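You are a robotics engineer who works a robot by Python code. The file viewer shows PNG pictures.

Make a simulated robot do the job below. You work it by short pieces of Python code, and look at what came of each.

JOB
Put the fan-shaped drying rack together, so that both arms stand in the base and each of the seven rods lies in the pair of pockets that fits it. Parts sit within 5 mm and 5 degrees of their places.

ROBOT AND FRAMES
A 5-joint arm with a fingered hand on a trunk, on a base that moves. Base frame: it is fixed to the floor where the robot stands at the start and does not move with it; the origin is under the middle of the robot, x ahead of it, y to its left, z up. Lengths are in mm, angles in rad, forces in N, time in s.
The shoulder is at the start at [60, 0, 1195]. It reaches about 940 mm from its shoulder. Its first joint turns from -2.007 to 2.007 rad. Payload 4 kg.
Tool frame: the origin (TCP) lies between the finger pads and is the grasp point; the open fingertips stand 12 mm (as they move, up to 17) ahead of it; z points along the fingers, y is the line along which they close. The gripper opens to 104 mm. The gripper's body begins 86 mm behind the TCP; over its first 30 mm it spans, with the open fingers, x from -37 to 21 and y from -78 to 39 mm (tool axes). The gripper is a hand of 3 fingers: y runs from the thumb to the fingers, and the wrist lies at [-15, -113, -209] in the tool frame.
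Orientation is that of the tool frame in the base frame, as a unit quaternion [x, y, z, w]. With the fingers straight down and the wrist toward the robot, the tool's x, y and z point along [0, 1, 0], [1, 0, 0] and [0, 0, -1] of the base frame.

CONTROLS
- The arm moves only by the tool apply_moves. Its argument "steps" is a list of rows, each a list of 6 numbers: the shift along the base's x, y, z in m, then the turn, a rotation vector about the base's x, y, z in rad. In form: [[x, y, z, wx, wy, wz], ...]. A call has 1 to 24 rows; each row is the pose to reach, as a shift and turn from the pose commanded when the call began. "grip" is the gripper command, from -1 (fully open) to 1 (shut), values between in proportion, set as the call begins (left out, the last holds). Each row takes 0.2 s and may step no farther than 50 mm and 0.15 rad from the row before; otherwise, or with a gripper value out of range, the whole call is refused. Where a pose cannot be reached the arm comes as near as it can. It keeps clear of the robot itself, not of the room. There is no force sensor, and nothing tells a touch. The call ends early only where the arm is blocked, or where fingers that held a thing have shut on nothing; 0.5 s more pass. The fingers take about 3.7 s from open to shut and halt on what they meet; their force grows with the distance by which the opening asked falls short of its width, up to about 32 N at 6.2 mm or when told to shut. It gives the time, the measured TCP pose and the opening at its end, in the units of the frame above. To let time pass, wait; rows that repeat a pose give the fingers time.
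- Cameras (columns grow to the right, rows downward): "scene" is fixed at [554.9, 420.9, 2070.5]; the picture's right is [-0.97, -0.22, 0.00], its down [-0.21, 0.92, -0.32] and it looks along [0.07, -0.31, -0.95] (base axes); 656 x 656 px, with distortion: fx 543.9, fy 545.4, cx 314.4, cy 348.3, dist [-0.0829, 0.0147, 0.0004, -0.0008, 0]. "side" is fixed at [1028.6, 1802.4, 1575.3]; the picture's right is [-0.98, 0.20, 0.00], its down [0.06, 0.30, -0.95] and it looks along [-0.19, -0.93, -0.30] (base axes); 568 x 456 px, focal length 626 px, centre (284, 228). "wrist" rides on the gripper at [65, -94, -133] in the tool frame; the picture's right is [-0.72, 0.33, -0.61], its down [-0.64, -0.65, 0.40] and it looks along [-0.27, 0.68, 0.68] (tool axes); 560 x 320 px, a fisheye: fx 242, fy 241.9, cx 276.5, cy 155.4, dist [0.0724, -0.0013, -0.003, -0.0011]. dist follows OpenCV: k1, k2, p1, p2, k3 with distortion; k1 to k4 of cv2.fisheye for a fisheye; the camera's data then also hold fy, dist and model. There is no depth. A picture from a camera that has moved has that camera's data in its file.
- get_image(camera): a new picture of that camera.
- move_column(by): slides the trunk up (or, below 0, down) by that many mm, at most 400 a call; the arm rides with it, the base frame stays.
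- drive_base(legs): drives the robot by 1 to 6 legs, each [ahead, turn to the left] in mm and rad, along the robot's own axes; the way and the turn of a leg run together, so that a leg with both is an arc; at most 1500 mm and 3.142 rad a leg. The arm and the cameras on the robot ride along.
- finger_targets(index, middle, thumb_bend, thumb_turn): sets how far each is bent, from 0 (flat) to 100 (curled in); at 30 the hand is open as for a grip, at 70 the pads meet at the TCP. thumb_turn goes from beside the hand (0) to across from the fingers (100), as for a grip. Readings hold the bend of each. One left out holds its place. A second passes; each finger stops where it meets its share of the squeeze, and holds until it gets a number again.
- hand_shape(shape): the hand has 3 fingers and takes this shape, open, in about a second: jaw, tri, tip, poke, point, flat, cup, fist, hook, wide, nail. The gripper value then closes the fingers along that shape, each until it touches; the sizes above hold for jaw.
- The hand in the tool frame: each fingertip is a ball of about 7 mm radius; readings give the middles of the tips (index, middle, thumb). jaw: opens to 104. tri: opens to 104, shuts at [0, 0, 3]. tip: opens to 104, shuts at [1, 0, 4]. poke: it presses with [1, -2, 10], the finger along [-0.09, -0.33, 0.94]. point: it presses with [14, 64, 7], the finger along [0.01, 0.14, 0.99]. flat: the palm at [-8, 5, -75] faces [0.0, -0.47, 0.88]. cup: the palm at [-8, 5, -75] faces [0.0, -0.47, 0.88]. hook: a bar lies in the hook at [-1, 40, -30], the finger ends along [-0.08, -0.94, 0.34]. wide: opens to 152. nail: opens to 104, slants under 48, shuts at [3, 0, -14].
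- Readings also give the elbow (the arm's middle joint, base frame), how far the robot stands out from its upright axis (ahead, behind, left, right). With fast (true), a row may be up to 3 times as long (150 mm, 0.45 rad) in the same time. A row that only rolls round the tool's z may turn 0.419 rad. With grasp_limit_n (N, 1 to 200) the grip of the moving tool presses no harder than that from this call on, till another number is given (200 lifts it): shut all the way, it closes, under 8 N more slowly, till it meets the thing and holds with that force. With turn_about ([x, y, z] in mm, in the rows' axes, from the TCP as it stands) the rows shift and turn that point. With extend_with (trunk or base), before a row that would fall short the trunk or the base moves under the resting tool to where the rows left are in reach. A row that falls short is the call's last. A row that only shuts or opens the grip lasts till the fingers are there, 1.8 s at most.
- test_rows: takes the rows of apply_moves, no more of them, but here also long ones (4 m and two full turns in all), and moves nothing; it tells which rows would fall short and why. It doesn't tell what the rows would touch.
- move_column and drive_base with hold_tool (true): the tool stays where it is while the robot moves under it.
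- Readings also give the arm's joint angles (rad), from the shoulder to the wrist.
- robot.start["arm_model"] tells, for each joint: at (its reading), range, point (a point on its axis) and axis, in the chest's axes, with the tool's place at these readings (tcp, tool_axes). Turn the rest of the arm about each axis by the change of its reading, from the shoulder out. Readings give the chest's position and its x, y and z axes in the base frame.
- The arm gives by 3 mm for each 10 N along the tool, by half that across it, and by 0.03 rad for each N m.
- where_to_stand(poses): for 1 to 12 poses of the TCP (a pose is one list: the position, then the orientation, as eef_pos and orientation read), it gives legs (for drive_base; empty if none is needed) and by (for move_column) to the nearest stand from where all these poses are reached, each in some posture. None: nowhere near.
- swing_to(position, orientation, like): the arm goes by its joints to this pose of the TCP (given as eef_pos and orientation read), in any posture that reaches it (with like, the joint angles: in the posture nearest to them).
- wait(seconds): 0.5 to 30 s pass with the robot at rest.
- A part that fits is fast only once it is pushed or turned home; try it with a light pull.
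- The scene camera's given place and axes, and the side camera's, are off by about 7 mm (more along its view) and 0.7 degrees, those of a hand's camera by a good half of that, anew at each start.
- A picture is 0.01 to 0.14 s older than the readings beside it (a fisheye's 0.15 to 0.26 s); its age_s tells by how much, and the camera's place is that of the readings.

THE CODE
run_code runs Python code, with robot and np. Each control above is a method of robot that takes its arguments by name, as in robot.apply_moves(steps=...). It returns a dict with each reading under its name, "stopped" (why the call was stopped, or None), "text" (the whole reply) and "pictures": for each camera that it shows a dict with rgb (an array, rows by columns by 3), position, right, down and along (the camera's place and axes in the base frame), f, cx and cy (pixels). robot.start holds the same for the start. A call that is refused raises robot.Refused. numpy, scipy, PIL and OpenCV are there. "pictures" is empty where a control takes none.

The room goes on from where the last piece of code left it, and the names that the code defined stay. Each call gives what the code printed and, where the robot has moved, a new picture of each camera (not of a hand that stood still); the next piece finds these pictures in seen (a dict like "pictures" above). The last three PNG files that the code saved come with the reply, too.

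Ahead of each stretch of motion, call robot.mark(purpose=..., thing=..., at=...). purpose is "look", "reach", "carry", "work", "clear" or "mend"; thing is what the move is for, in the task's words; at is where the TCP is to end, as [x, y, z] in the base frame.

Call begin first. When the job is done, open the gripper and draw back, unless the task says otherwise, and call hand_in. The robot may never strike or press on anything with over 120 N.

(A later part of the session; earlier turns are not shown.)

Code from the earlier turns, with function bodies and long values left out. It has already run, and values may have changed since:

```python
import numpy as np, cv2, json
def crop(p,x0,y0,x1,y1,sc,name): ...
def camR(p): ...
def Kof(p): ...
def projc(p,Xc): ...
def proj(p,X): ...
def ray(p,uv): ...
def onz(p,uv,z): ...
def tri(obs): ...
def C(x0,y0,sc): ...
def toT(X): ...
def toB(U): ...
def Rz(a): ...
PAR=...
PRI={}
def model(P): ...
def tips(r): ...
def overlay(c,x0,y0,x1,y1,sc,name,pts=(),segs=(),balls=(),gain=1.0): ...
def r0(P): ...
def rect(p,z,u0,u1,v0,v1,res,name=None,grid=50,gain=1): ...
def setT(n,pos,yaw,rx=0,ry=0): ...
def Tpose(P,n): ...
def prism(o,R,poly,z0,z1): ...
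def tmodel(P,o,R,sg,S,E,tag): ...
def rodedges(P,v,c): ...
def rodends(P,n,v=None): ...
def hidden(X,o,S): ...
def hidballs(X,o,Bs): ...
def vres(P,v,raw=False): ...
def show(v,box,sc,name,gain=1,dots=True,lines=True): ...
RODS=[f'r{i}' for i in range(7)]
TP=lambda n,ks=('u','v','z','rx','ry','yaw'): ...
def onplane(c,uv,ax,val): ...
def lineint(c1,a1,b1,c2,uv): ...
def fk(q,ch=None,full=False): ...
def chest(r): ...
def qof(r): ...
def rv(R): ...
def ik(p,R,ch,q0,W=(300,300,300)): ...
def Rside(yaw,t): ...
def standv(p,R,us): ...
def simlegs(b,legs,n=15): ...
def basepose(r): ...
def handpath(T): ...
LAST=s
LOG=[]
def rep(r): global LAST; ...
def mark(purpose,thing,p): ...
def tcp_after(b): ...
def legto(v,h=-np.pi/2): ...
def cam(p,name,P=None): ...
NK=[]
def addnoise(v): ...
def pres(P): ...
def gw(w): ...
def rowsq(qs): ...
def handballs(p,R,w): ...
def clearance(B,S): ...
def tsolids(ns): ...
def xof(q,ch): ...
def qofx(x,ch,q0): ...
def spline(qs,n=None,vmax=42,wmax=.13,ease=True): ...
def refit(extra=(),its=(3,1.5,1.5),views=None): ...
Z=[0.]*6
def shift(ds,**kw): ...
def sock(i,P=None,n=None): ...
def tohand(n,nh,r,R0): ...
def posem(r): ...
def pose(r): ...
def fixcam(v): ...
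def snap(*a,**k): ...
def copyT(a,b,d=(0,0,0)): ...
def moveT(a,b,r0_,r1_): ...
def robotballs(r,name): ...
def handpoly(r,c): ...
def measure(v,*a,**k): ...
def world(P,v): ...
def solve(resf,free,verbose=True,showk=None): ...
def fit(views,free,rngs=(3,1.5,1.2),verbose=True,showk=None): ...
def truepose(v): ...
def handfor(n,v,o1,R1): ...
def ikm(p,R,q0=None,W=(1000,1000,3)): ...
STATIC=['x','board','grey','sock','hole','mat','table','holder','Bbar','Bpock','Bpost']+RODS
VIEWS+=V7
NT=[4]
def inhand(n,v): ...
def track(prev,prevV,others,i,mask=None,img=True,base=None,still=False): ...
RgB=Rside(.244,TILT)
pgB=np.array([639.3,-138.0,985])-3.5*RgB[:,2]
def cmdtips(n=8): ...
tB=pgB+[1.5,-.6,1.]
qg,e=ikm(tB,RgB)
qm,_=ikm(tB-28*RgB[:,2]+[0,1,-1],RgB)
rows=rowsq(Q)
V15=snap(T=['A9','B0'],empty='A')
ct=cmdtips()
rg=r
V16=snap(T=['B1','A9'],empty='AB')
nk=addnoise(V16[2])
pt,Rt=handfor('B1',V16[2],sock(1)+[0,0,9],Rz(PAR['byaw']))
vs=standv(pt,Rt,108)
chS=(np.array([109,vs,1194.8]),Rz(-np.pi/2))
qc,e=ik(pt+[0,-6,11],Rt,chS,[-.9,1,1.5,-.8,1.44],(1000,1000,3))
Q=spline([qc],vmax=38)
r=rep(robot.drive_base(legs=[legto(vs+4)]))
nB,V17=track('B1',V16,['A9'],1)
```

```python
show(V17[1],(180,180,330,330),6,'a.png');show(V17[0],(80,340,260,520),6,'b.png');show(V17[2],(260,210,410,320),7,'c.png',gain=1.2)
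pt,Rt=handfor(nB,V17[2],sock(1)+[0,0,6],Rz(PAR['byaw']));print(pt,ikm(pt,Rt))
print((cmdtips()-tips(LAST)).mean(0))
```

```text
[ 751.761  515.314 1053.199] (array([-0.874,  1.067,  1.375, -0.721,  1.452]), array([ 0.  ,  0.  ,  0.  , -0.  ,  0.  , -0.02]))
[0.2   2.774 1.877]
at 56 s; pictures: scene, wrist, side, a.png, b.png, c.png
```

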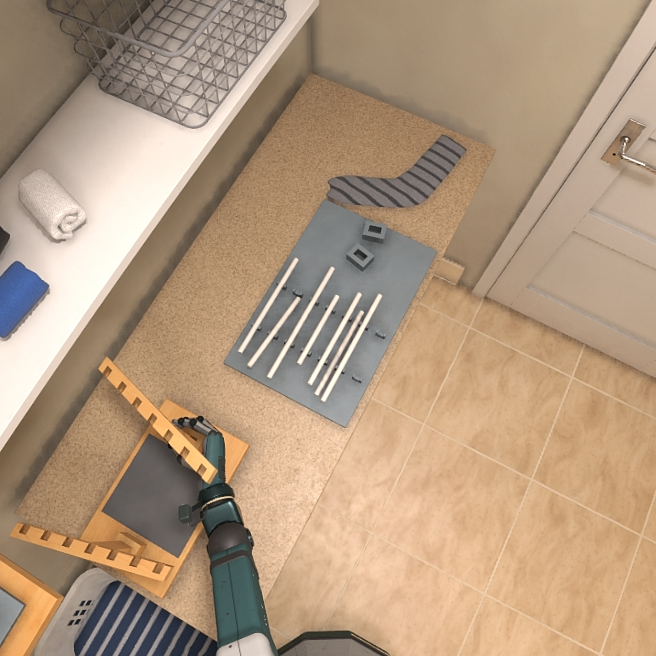

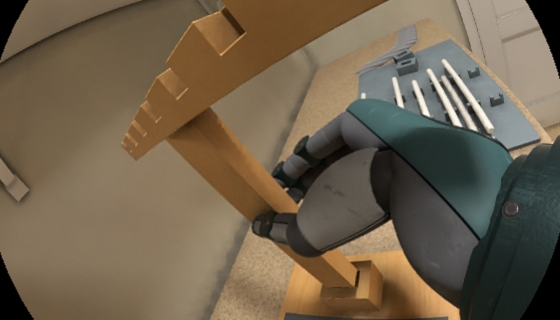

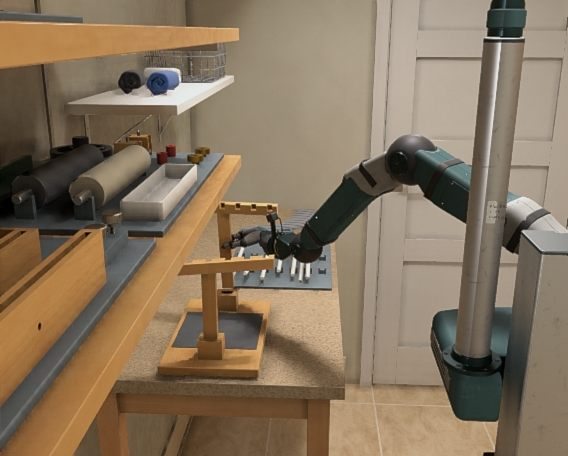

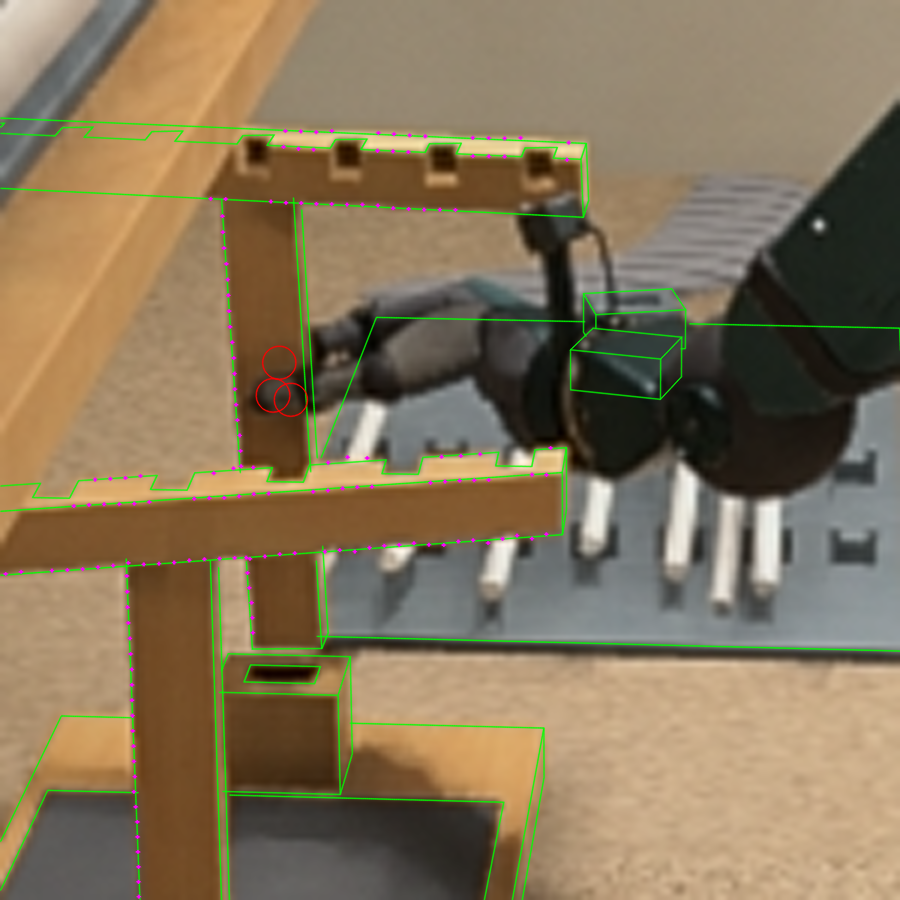

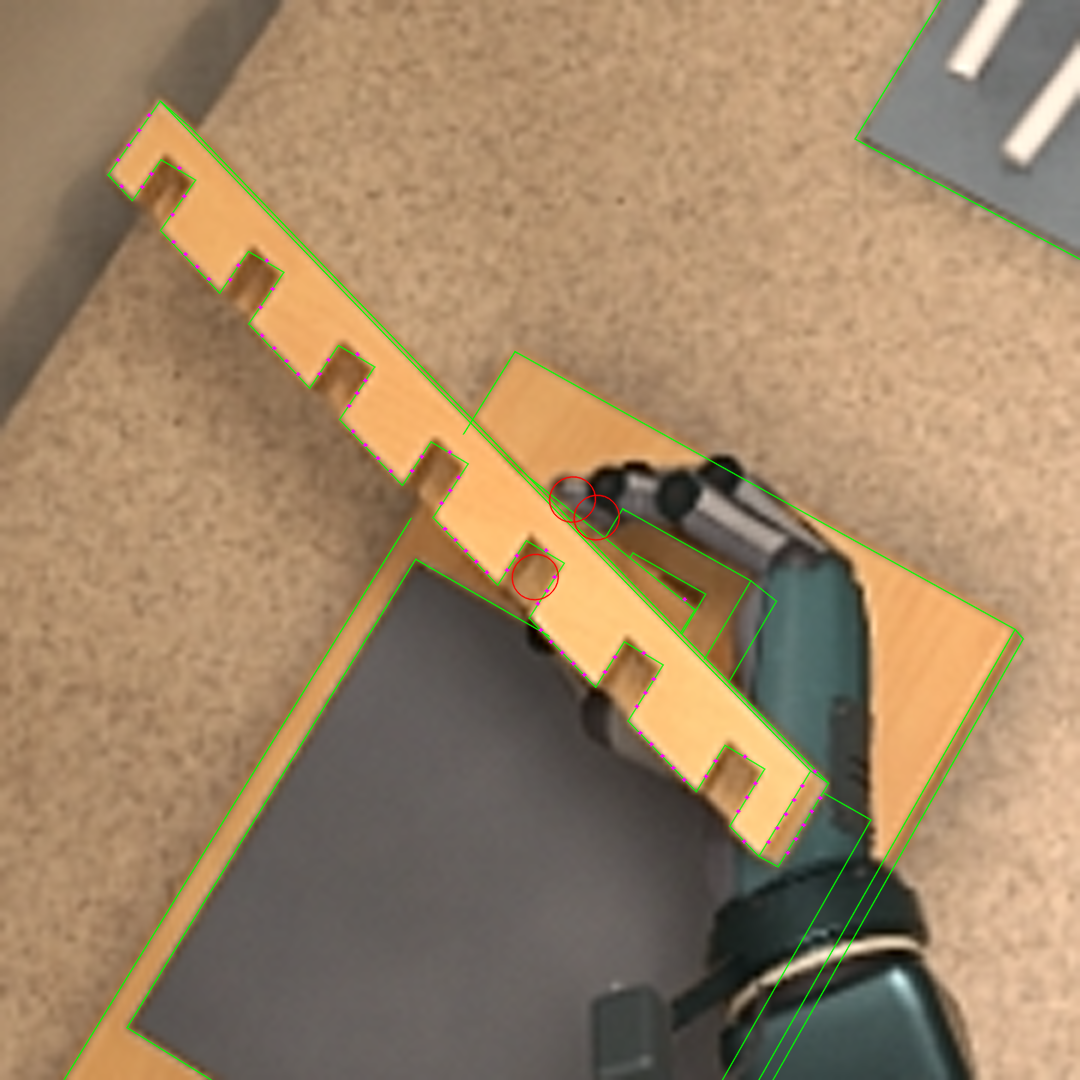

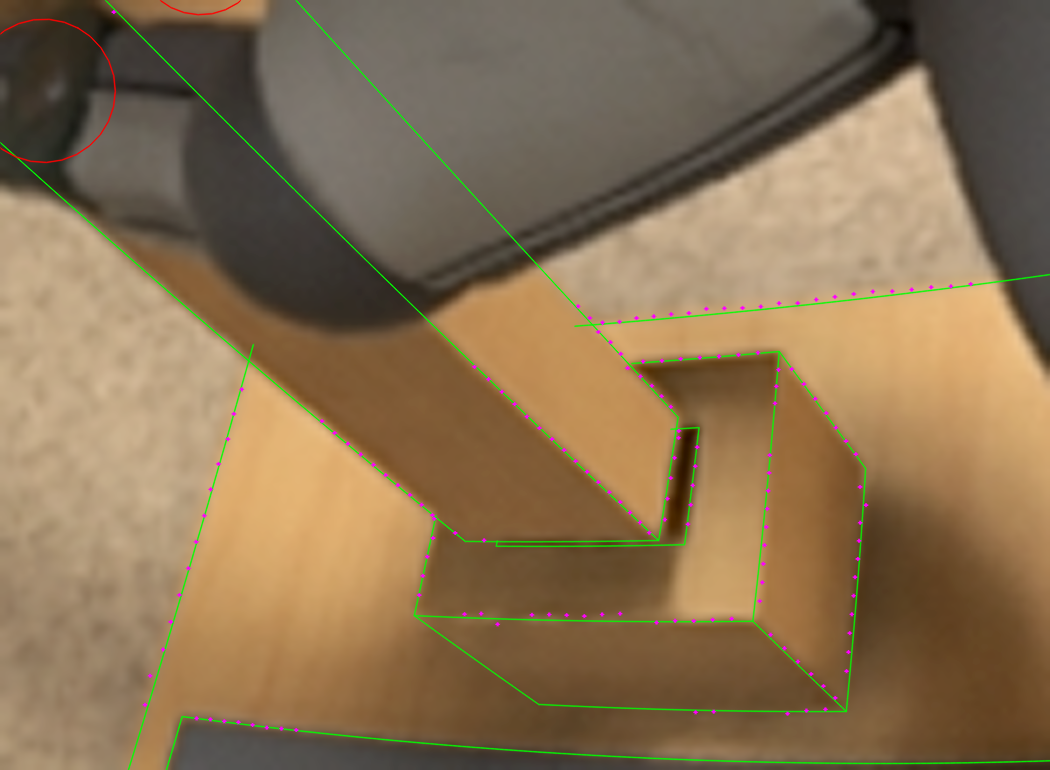

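```python
def aim(pt,Rt,v,W=(1000,1000,3)):
    p,R=pose(v['r']);p1,R1=truepose(v);return ikm(pt-(p1-p),R@R1.T@Rt,W=W)
qt,e=aim(pt,Rt,V17[2]);rows=rowsq(spline([qt],n=3,ease=False))
r=rep(robot.apply_moves(steps=rows+rows[-1:]));print(qt)
nB,V18=track(nB,V17,['A9'],1,mask=[(0,0,202,252),(0,0,186,275),(0,0,222,215)])
```

```text
t 58.0 stop None tcp [ 751.5  515.5 1054.5] w 10.2 base [ 111.463 1066.903   -1.574] z 1194.7 q [-0.874  1.066  1.375 -0.719  1.452]
[-0.873  1.071  1.371 -0.718  1.451]
rms 0.63 1047 B12u=755.60(0.1) B12v=515.72(0.1) B12z=935.42(0.2) B12rx=0.0020(0.0007) B12ry=0.0025(0.0006) B12yaw=-0.0235(0.0009) n20_0=0.1790(0.1) n20_1=-1.27(0.09) n20_2=-1.43(0.2) n20_3=0.0028(0.0005) n20_4=0.0004(0.0006) n20_5=-0.0007(0.0003)
[210, 150, 681] [0.36, 0.44, 0.36]
foot-socket [-0.273 -0.722  6.042] inhand [ -4.173  -1.377 117.627]
at 58 s; pictures: scene, wrist, side, a.png
```

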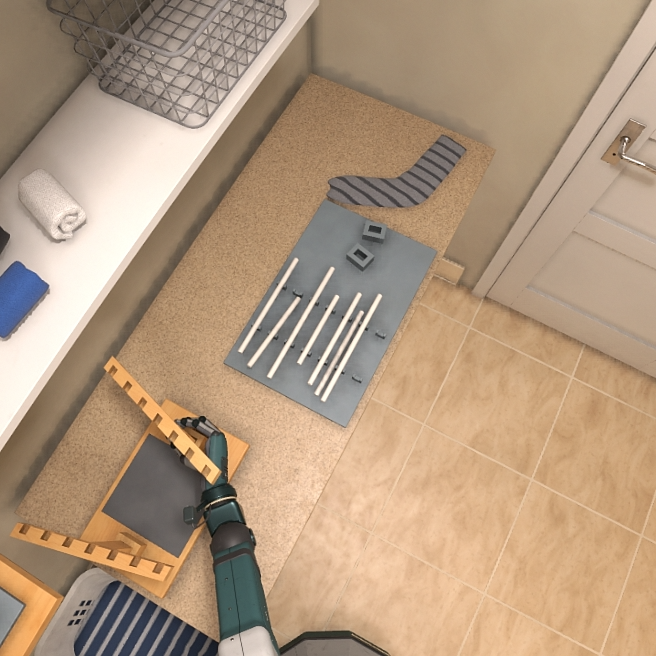

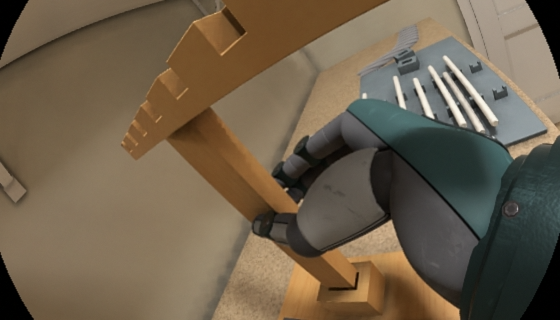

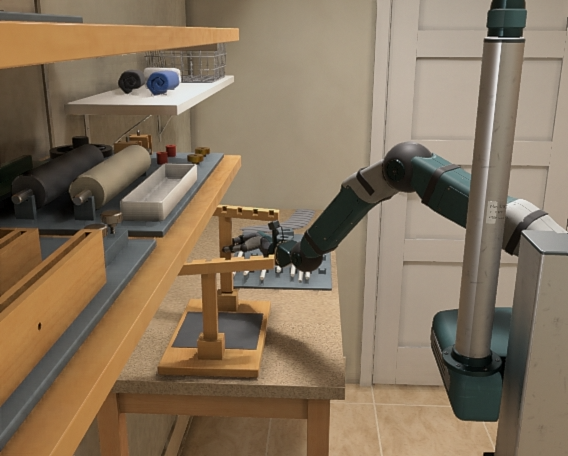

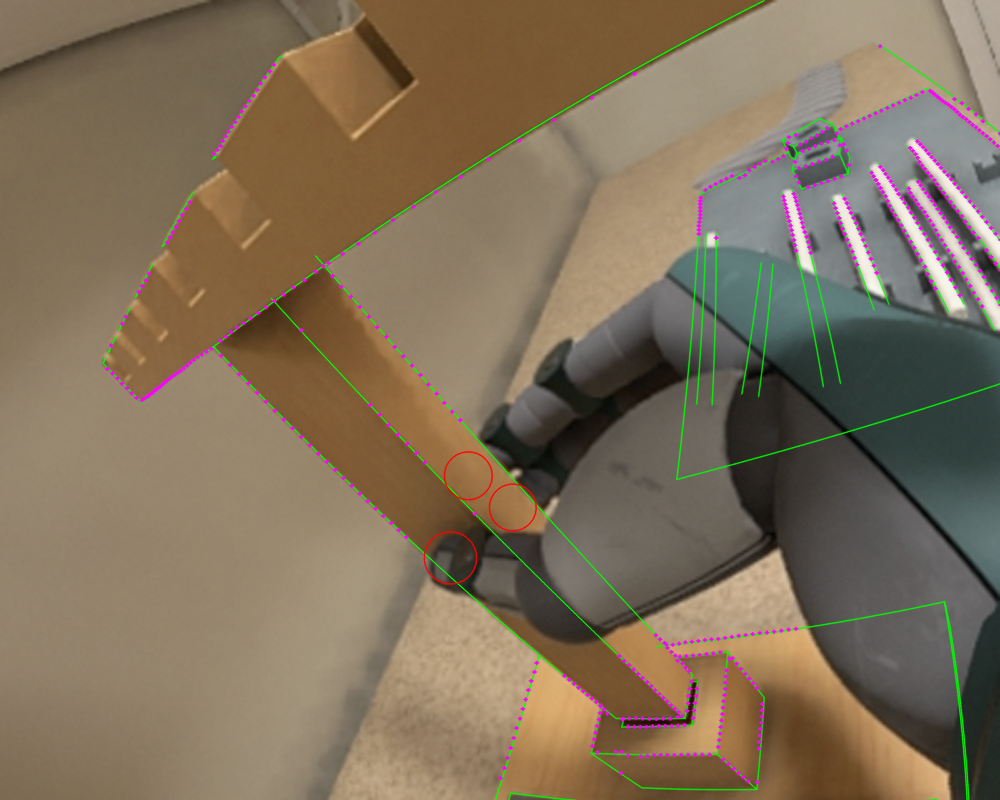

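```python
copyT(nB,'Bt');V_=[dict(v,T=['Bt','A9']) for v in V18[:2]]
fit(V_,TP('Bt',('u','v','z')),(1.5,1.2));d=Tpose(PAR,'Bt')[0]-sock(1);print(d)
d=-(d+Tpose(PAR,nB)[0]-sock(1))/2;assert abs(d[:2]).max()<1.5
r=shift([[d[0],d[1],-z] for z in(3,6,9,12,14,14)])
MK=[(0,0,202,252),(0,0,186,275),(0,0,222,215)]
nB,V19=track(nB,V18,['A9'],1,mask=MK)
```

```text
rms 0.67 380 Btu=755.08(0.09) Btv=514.43(0.1) Btz=937.40(0.1)
[218, 162] [0.36, 0.21]
[-0.791 -2.019  8.024]
t 59.6 stop None tcp [ 751.6  517.5 1045.7] w 10.4 base [ 109.909 1068.453   -1.574] z 1194.1 q [-0.876  1.091  1.361 -0.738  1.452]
rms 0.54 1026 B13u=755.88(0.2) B13v=525.11(0.2) B13z=930.79(0.2) B13rx=0.0598(0.0008) B13ry=0.0003(0.0008) B13yaw=-0.0566(0.0008) n21_0=-0.0093(0.1) n21_1=-0.85(0.09) n21_2=1.26(0.2) n21_3=0.0010(0.0004) n21_4=0.0004(0.0006) n21_5=-0.0009(0.0003)
[214, 142, 664] [0.24, 0.22, 0.31]
foot-socket [0.003 8.665 1.417] inhand [ -4.247  -1.72  116.431]
at 60 s; pictures: scene, wrist, side, a.png
```

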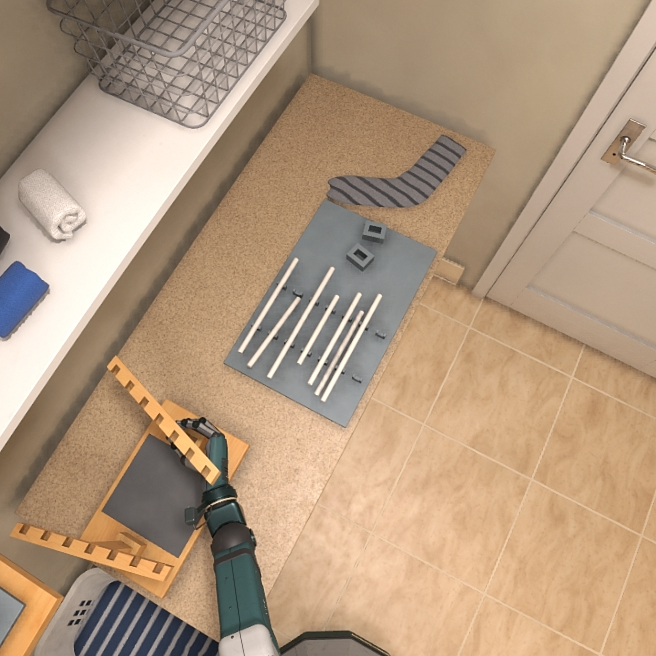

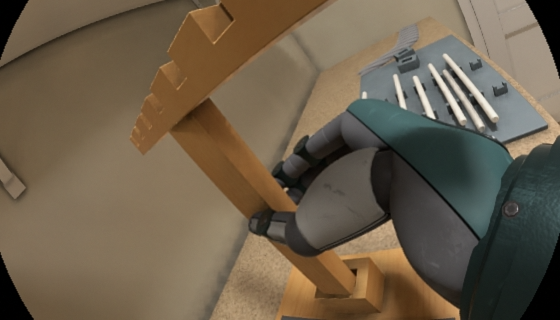

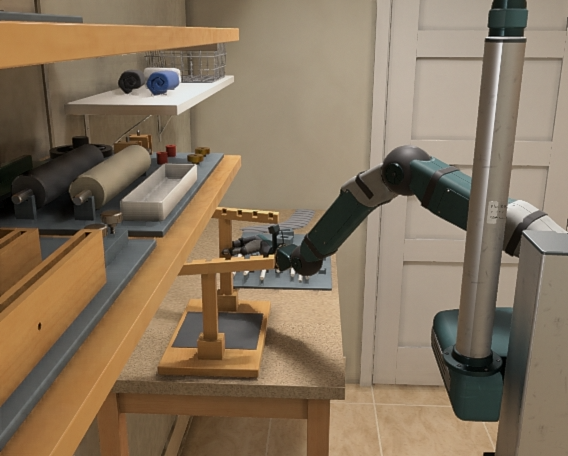

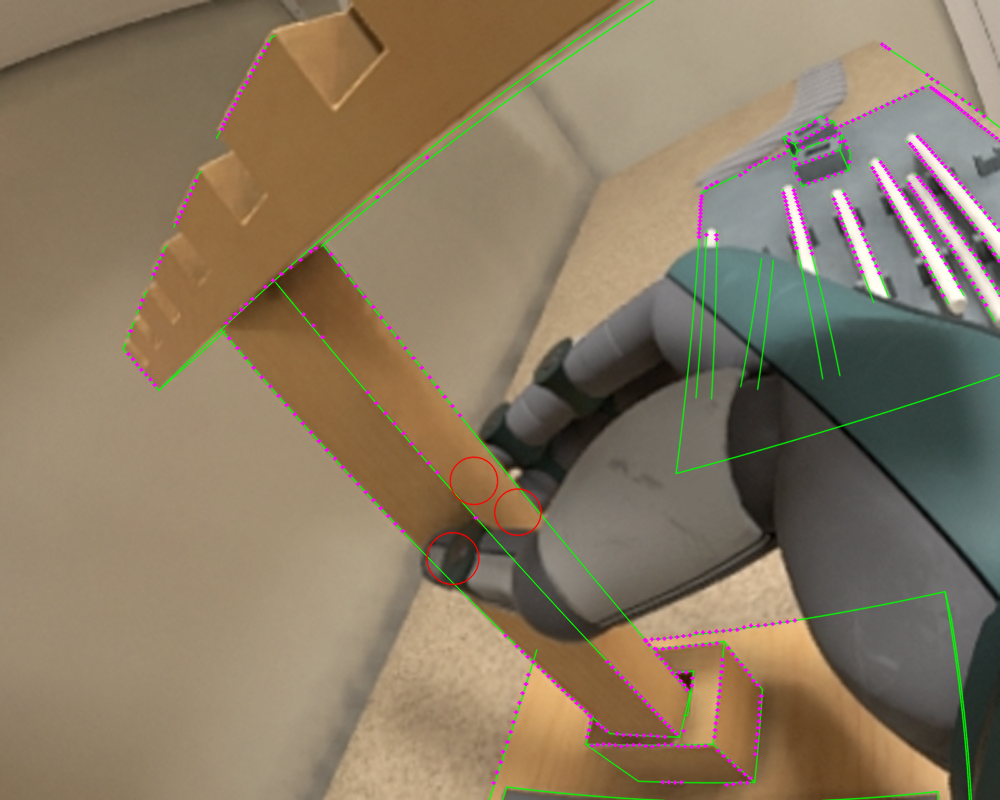

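```python
mark('mend','second arm',sock(1)+[-4,0,123])
r=shift([[0,0,z] for z in(5,9,12,12,12)])
PAR['Btrx']=0.025;PAR['Btyaw']=-0.035;PAR['Btv']=520.5;PAR['Btu']=755.7;PAR['Btz']=pose(r)[0][2]-116.5
def track(prev,prevV,others,i,mask=None,img=True,base=None,still=False,rg=(4,2)):
    NT[0]+=1;n=prev[0]+str(NT[0]);V=snap(T=[n]+others,empty='AB');nk=addnoise(V[2]);del NK[-6:]
    for k in nk: PRI[k]=(0,1 if int(k[-1])<3 else .002)
    for v in V[:2]:v['skip']=[t for t in STATIC if t[0]!='B']+['ohole']
    V[1]['mask']=mask or MK;V[2]['rods']=RODS
    if still:copyT(prev,n)
    else:moveT(prev,n,prevV[2]['r'],V[2]['r'])
    fit([V[2]],TP(n),rg,verbose=False);fit(V,TP(n)+nk,(2.5,1.5,1.2));print('foot-socket',Tpose(PAR,n)[0]-sock(i,n=base),'inhand',inhand(n,V[2]))
    if img:show(V[2],(80,0,480,320),2.5,'a.png',gain=1.2);show(V[2],(280,230,410,320),8,'b.png',gain=1.2)
    return n,V
nB,V20=track('Bt',V19,['A9'],1,still=True,rg=(9,6,4,2))
```

```text
t 61.0 stop None tcp [ 751.6  518.6 1051.5] w 10.3 base [ 111.075 1068.352   -1.574] z 1195.3 q [-0.876  1.07   1.377 -0.723  1.452]
rms 0.49 1010 B14u=754.25(0.1) B14v=526.15(0.1) B14z=935.69(0.2) B14rx=0.0571(0.0007) B14ry=0.0118(0.0007) B14yaw=-0.0467(0.0007) n22_0=-0.2550(0.1) n22_1=-0.51(0.09) n22_2=0.82(0.2) n22_3=-0.0008(0.0004) n22_4=-0.0035(0.0006) n22_5=-0.0003(0.0003)
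[214, 141, 649] [0.21, 0.19, 0.3]
foot-socket [-1.625  9.699  6.309] inhand [ -4.253  -1.556 116.828]
at 61 s; pictures: scene, wrist, side, a.png, b.png
```

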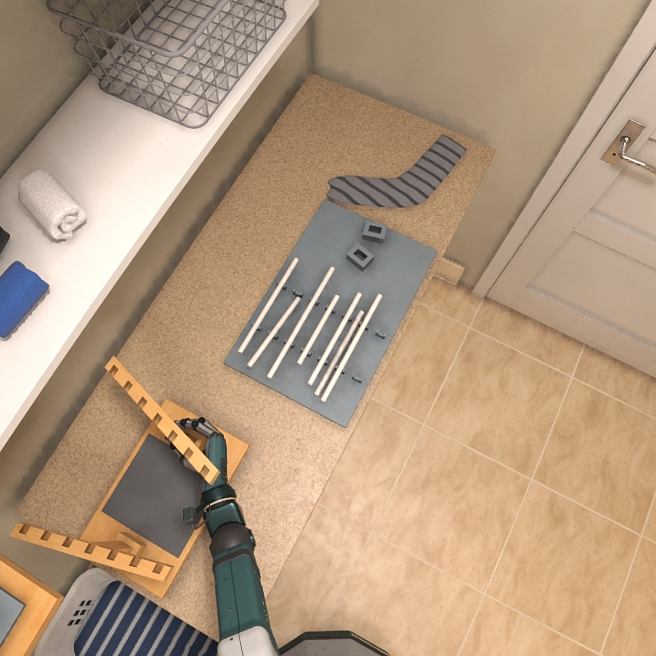

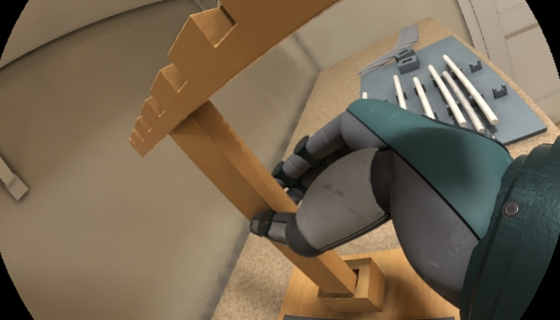

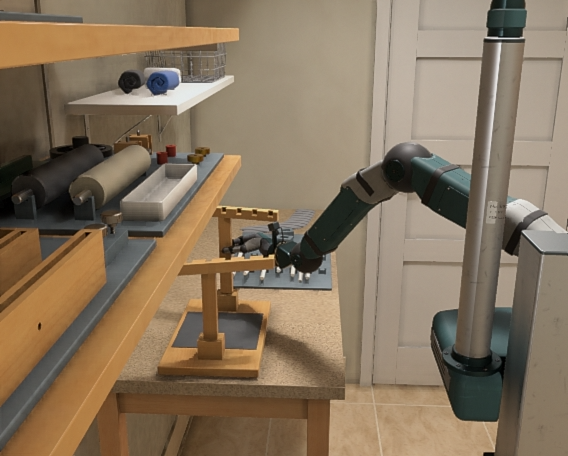

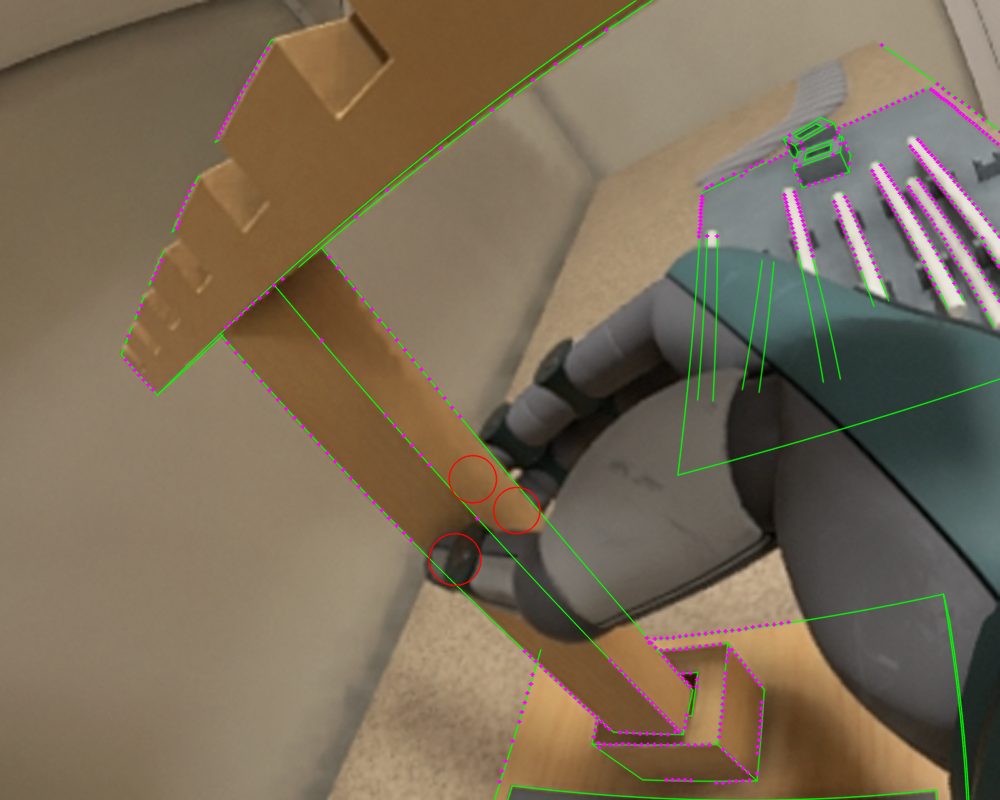

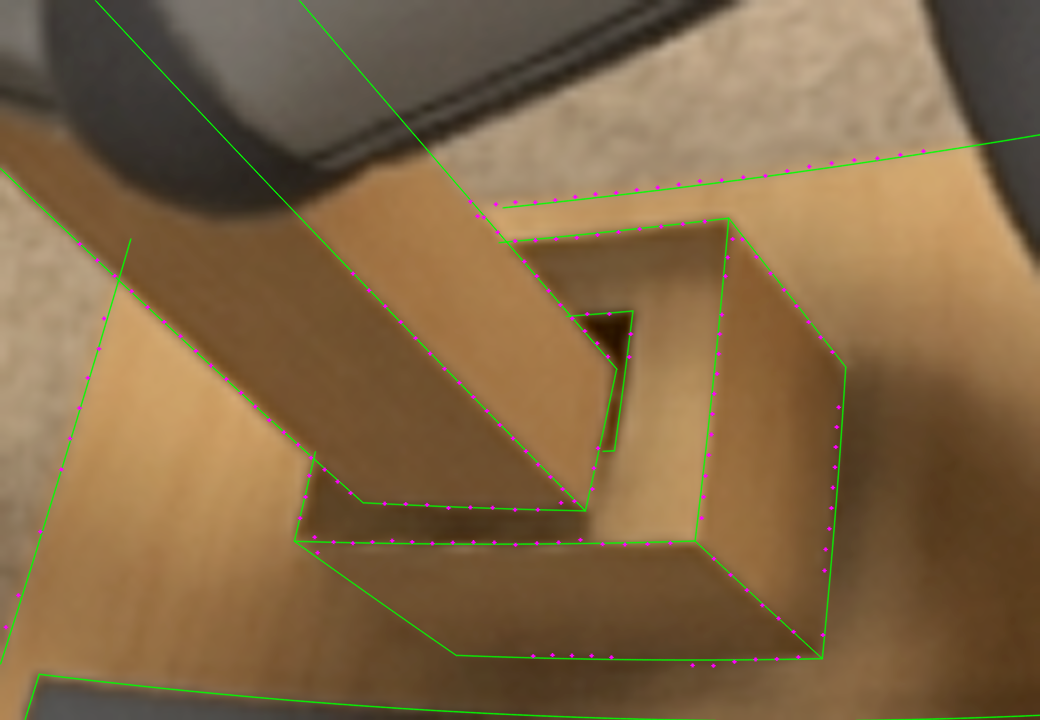

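```python
pt,Rt=handfor(nB,V20[2],sock(1)+[0,0,5],Rz(PAR['byaw']));vs=standv(pt,Rt,basepose(LAST)[0]);lg=legto(vs);lg[1]=0.;print(vs,lg)
assert 20<lg[0]<90
r=rep(robot.drive_base(legs=[lg]))
nB,V21=track(nB,V20,['A9'],1,img=False,rg=(6,4,2))
pt,Rt=handfor(nB,V21[2],sock(1)+[0,0,5],Rz(PAR['byaw']));qt,e=aim(pt,Rt,V21[2]);print(qt,e)
p=pose(LAST)[0];qm,_=aim((pt+p)/2+[0,0,4],Rt,V21[2])
assert abs(e[5])<.03 and abs(qt-qof(LAST)).max()<.3
rows=rowsq(spline([qm,qt],vmax=22));r=rep(robot.apply_moves(steps=rows+rows[-1:]*2))
nB,V22=track(nB,V21,['A9'],1)
print((cmdtips()-tips(LAST)).mean(0))
```

```text
1019.317071130841 [49.034555570387674, 0.0]
t 62.3 stop None tcp [ 751.4  470.4 1052.5] w 9.7 base [ 110.85  1019.737   -1.574] z 1195.9 q [-0.876  1.07   1.377 -0.723  1.452]
rms 0.52 968 B15u=754.17(0.1) B15v=478.04(0.2) B15z=934.79(0.2) B15rx=0.0536(0.0007) B15ry=0.0147(0.0008) B15yaw=-0.0453(0.0009) n23_0=1.06(0.1) n23_1=-0.70(0.1) n23_2=-0.51(0.2) n23_3=0.0021(0.0004) n23_4=-0.0015(0.0008) n23_5=-0.0017(0.0005)
[261, 132, 569] [0.23, 0.19, 0.36]
foot-socket [ -1.699 -38.408   5.411] inhand [ -3.388  -2.183 117.404]
[-0.92   1.034  1.499 -0.855  1.42 ] [-0.    -0.     0.     0.    -0.     0.001]
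t 63.8 stop None tcp [ 752.2  516.1 1053.1] w 9.7 base [ 110.979 1019.254   -1.574] z 1195.9 q [-0.922  1.031  1.501 -0.855  1.421]
rms 0.51 957 B16u=755.68(0.2) B16v=516.67(0.2) B16z=934.26(0.1) B16rx=-0.0038(0.0008) B16ry=-0.0004(0.0009) B16yaw=0.0040(0.0008) n24_0=-0.2388(0.1) n24_1=-0.94(0.09) n24_2=-1.40(0.1) n24_3=-0.0011(0.0004) n24_4=0.0001(0.0008) n24_5=-0.0027(0.0003)
[220, 161, 570] [0.23, 0.22, 0.3]
foot-socket [-0.197  0.222  4.886] inhand [ -3.647  -1.958 117.464]
[-0.647 -1.069 -2.131]
at 64 s; pictures: scene, wrist, side, a.png, b.png
```

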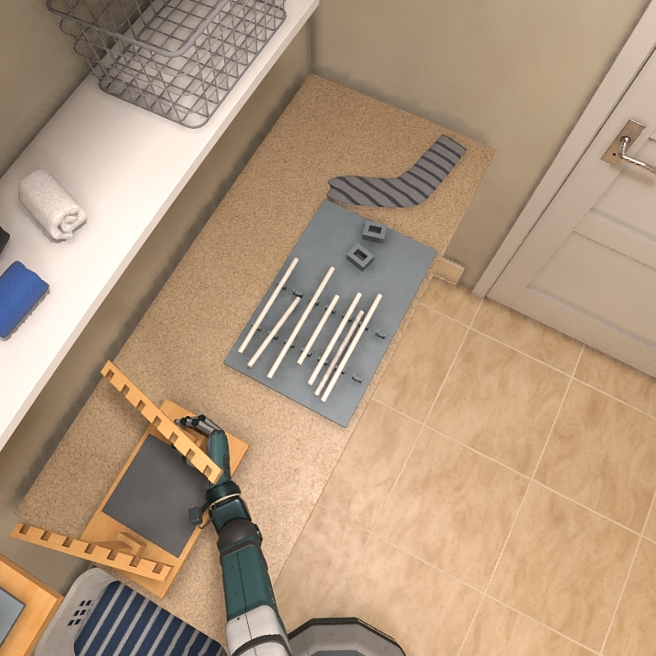

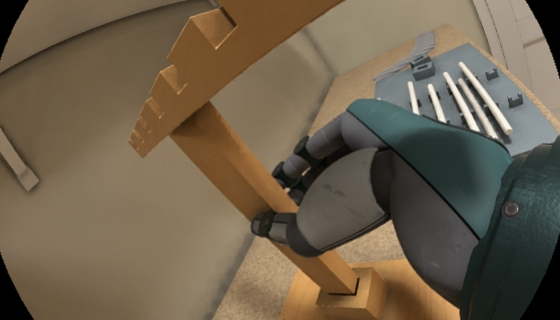

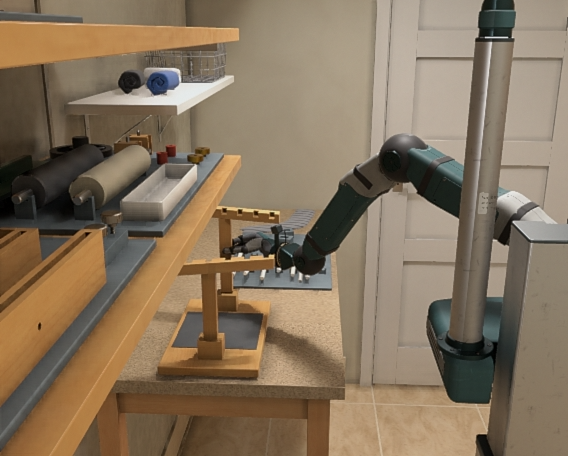

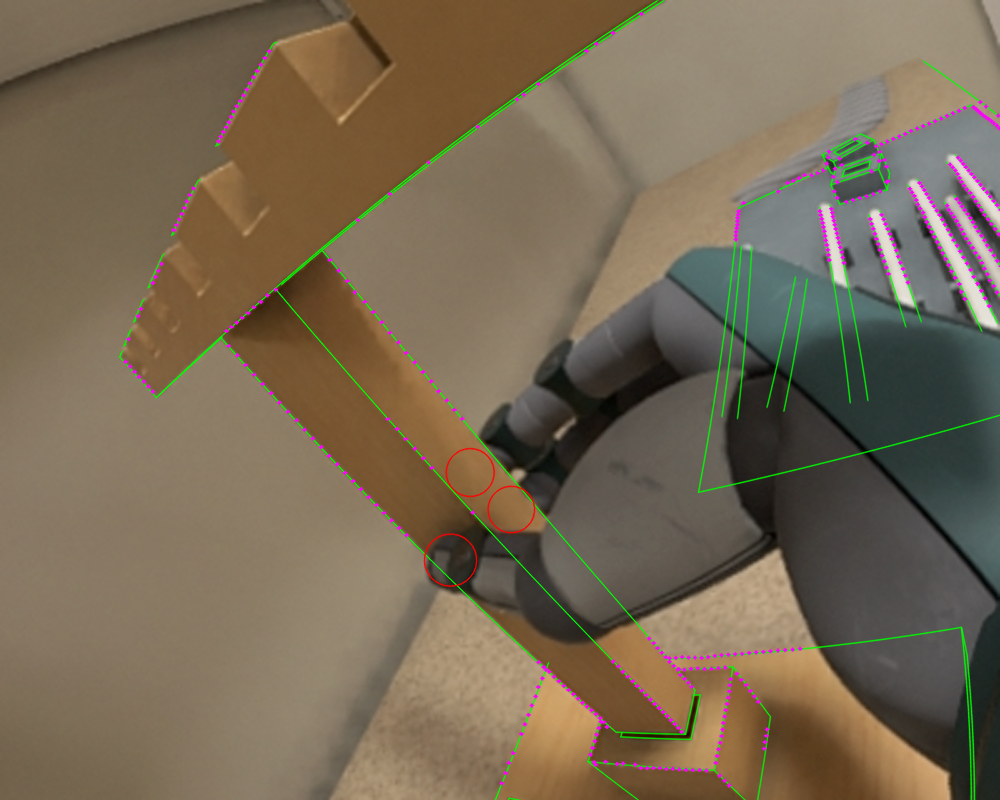

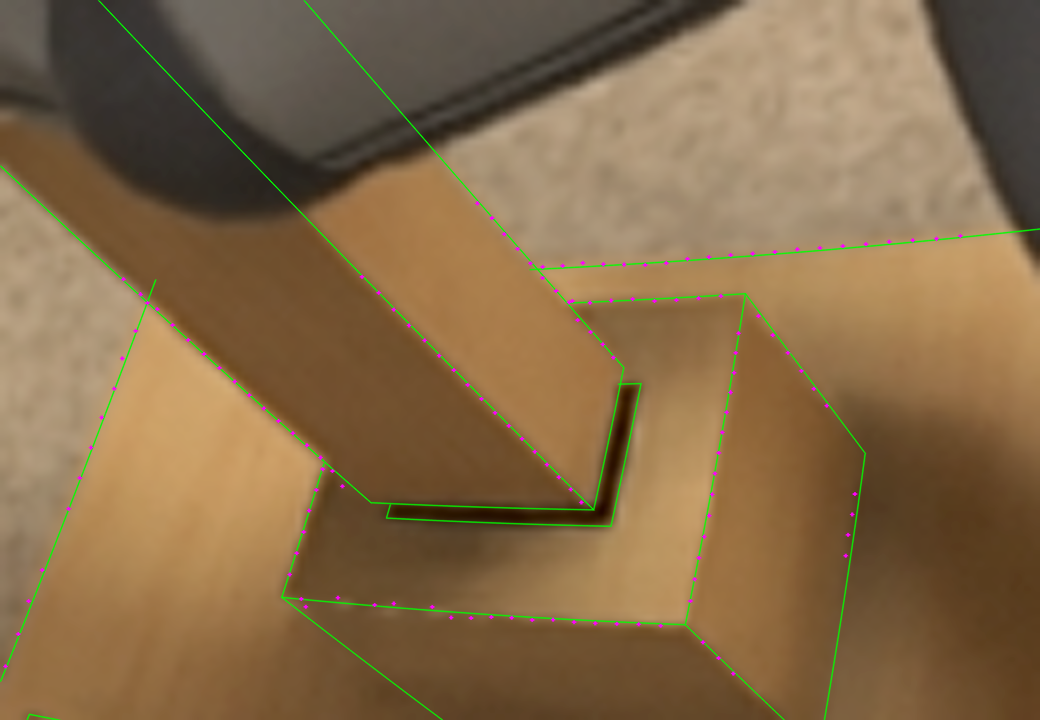

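```python
mark('carry','second arm',sock(1)+[-4,0,74])
r=shift([[.2,-.2,-z] for z in(2,4,6,7.5,7.5,7.5)])
nB,V23=track(nB,V22,['A9'],1)
```

```text
t 65.1 stop None tcp [ 751.3  514.9 1043.9] w 9.4 base [ 110.979 1019.254   -1.574] z 1195.9 q [-0.92   1.052  1.491 -0.866  1.419]
rms 0.66 623 B17u=755.52(0.4) B17v=513.98(0.4) B17z=921.66(0.2) B17rx=-0.0211(0.002) B17ry=-0.0133(0.002) B17yaw=0.0066(0.003) n25_0=1.33(0.2) n25_1=-0.70(0.1) n25_2=-1.42(0.2) n25_3=0.0001(0.001) n25_4=-0.0003(0.001) n25_5=-0.0021(0.0004)
[164, 135, 318] [0.37, 0.32, 0.35]
foot-socket [-0.347 -2.47  -7.716] inhand [ -1.313  -2.364 120.867]
at 65 s; pictures: scene, wrist, side, a.png, b.png
```

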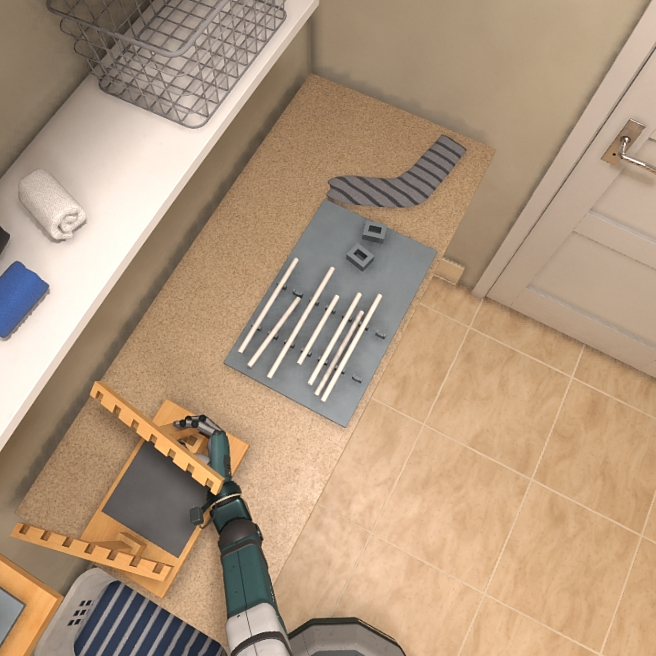

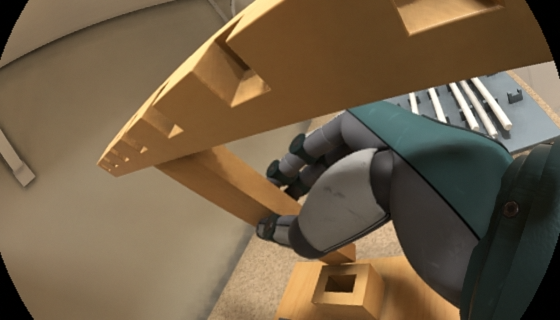

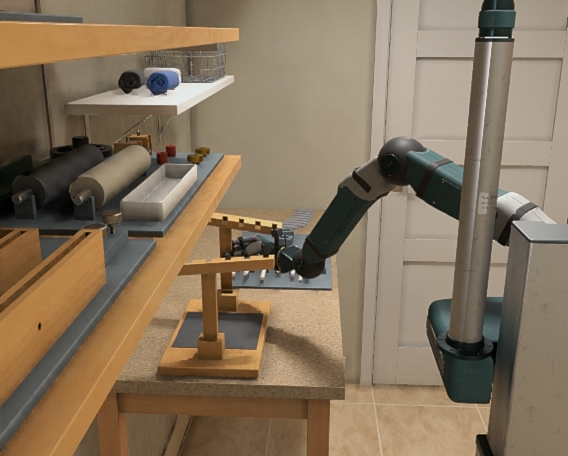

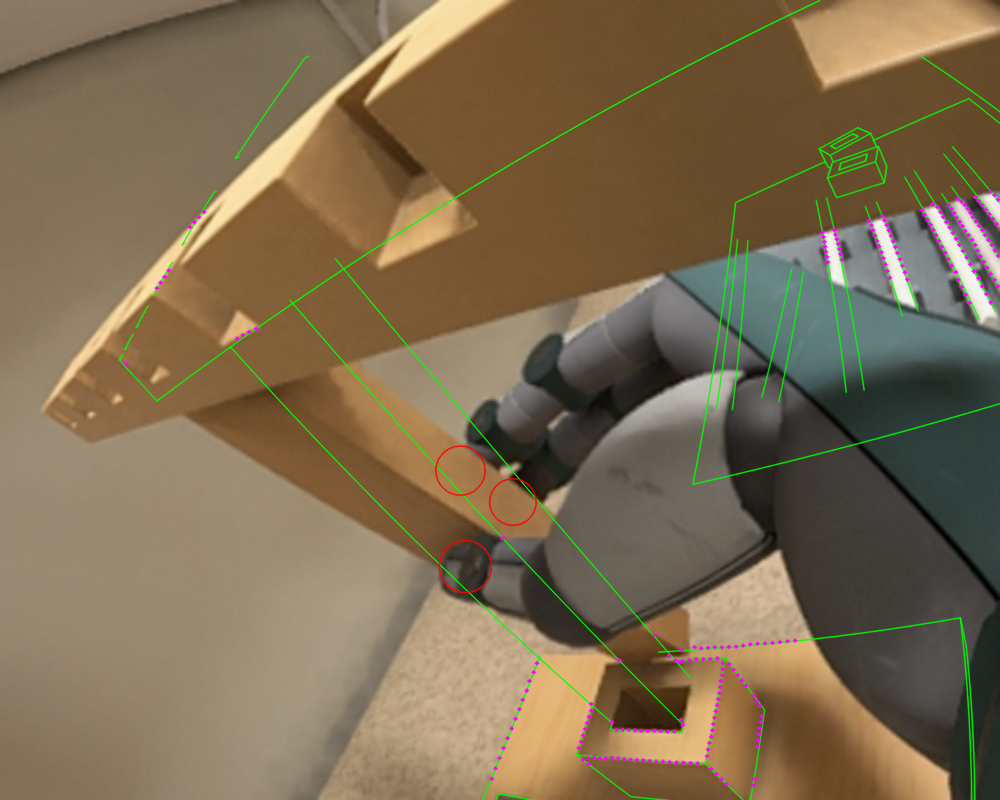

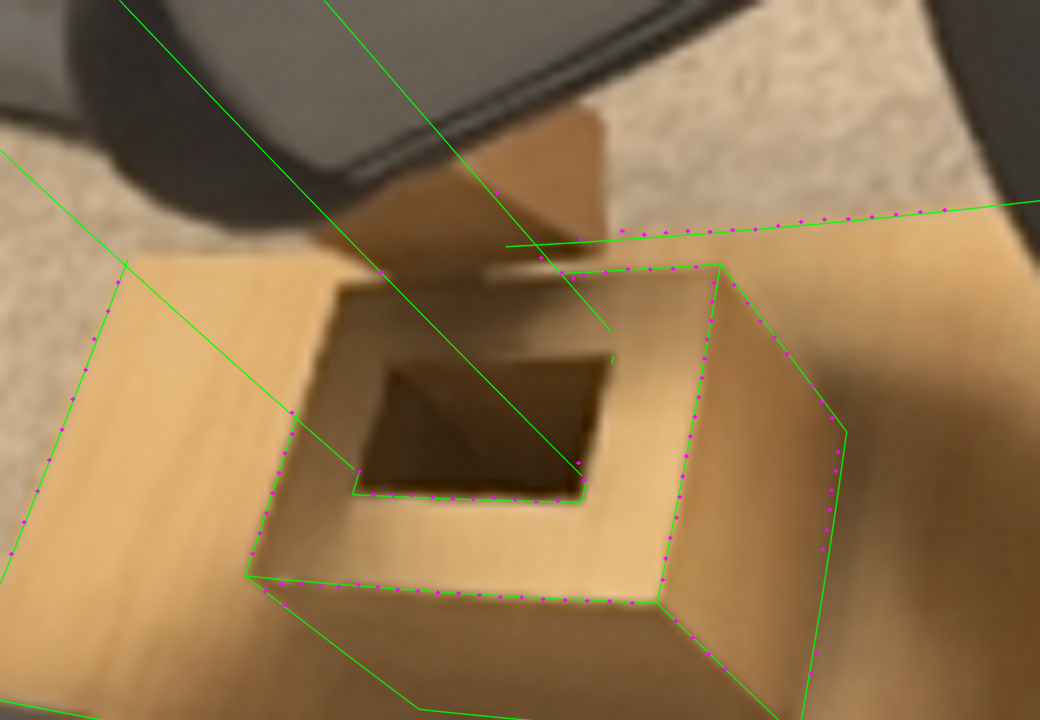

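```python
V24=snap(T=['B18','A9'],empty='AB');print(V24[2]['r']['text'])
for r_ in LOG[-9:]:print(r_['time'],r_['bend'],r_['fingertips'],r_['width'])
crop(V24[0]['p'],80,360,260,540,6,'a.png');crop(V24[1]['p'],190,190,330,320,8,'b.png');crop(V24[2]['p'],80,0,480,320,3,'c.png')
```

```text
time: 65.1
eef_pos: [858.0, 303.1, 1042.2]
orientation: [0.762, -0.08, 0.634, 0.103]
width: 9.4
shape: jaw
bend: [70.0, 65.0, 63.0, 100.0]
fingertips: [[9.1, 8.2, 2.5], [-11.2, 12.5, 3.9], [-4.5, -15.7, 2.6]]
joint angles: [-0.92, 1.052, 0.0, 1.491, 0.0, -0.866, 1.419]
elbow: [544.2, 646.3, 1330.4]
joints allow a turn about the tool's z of: [0.524, 0.0]
trunk travel left (down, up): [-708.0, 282.0]
robot x, y, heading: [370.3, 954.4, -1.838]
stands out: [556.0, 286.0, 658.0, 326.0]
chest position: [371.0, 955.8, 1195.9]
chest axes: [[-0.2619, -0.9651, -0.0002], [0.9651, -0.2619, -0.0004], [0.0004, -0.0003, 1.0]]
49.0 [68.0, 67.0, 64.0, 100.0] [[6.4, 11.0, 2.6], [-9.5, 11.5, 4.3], [1.0, -14.6, 2.5]] 10.1
51.5 [67.0, 70.0, 64.0, 100.0] [[5.3, 11.5, 4.7], [-11.2, 9.3, 3.5], [3.7, -16.4, 2.6]] 9.6
56.5 [68.0, 67.0, 64.0, 100.0] [[5.0, 11.4, 3.3], [-11.9, 11.3, 2.6], [-1.4, -14.4, 2.7]] 10.1
58.0 [68.0, 67.0, 64.0, 100.0] [[4.8, 11.4, 4.4], [-11.9, 11.3, 2.6], [-0.2, -14.9, 2.9]] 10.2
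59.6 [68.0, 68.0, 64.0, 100.0] [[4.8, 11.4, 4.4], [-11.9, 11.3, 2.6], [1.3, -14.6, 2.9]] 10.4
61.0 [68.0, 68.0, 64.0, 100.0] [[4.8, 11.4, 4.4], [-11.9, 11.3, 2.6], [0.2, -14.9, 2.5]] 10.3
62.3 [68.0, 68.0, 64.0, 100.0] [[4.8, 11.4, 4.4], [-12.5, 11.0, 3.4], [-0.9, -15.5, 3.0]] 9.7
63.8 [68.0, 68.0, 64.0, 100.0] [[5.0, 11.7, 3.0], [-12.5, 11.0, 3.4], [-0.9, -15.5, 3.0]] 9.7
65.1 [70.0, 65.0, 63.0, 100.0] [[9.1, 8.2, 2.5], [-11.2, 12.5, 3.9], [-4.5, -15.7, 2.6]] 9.4
at 65 s; pictures: a.png, b.png, c.png
```

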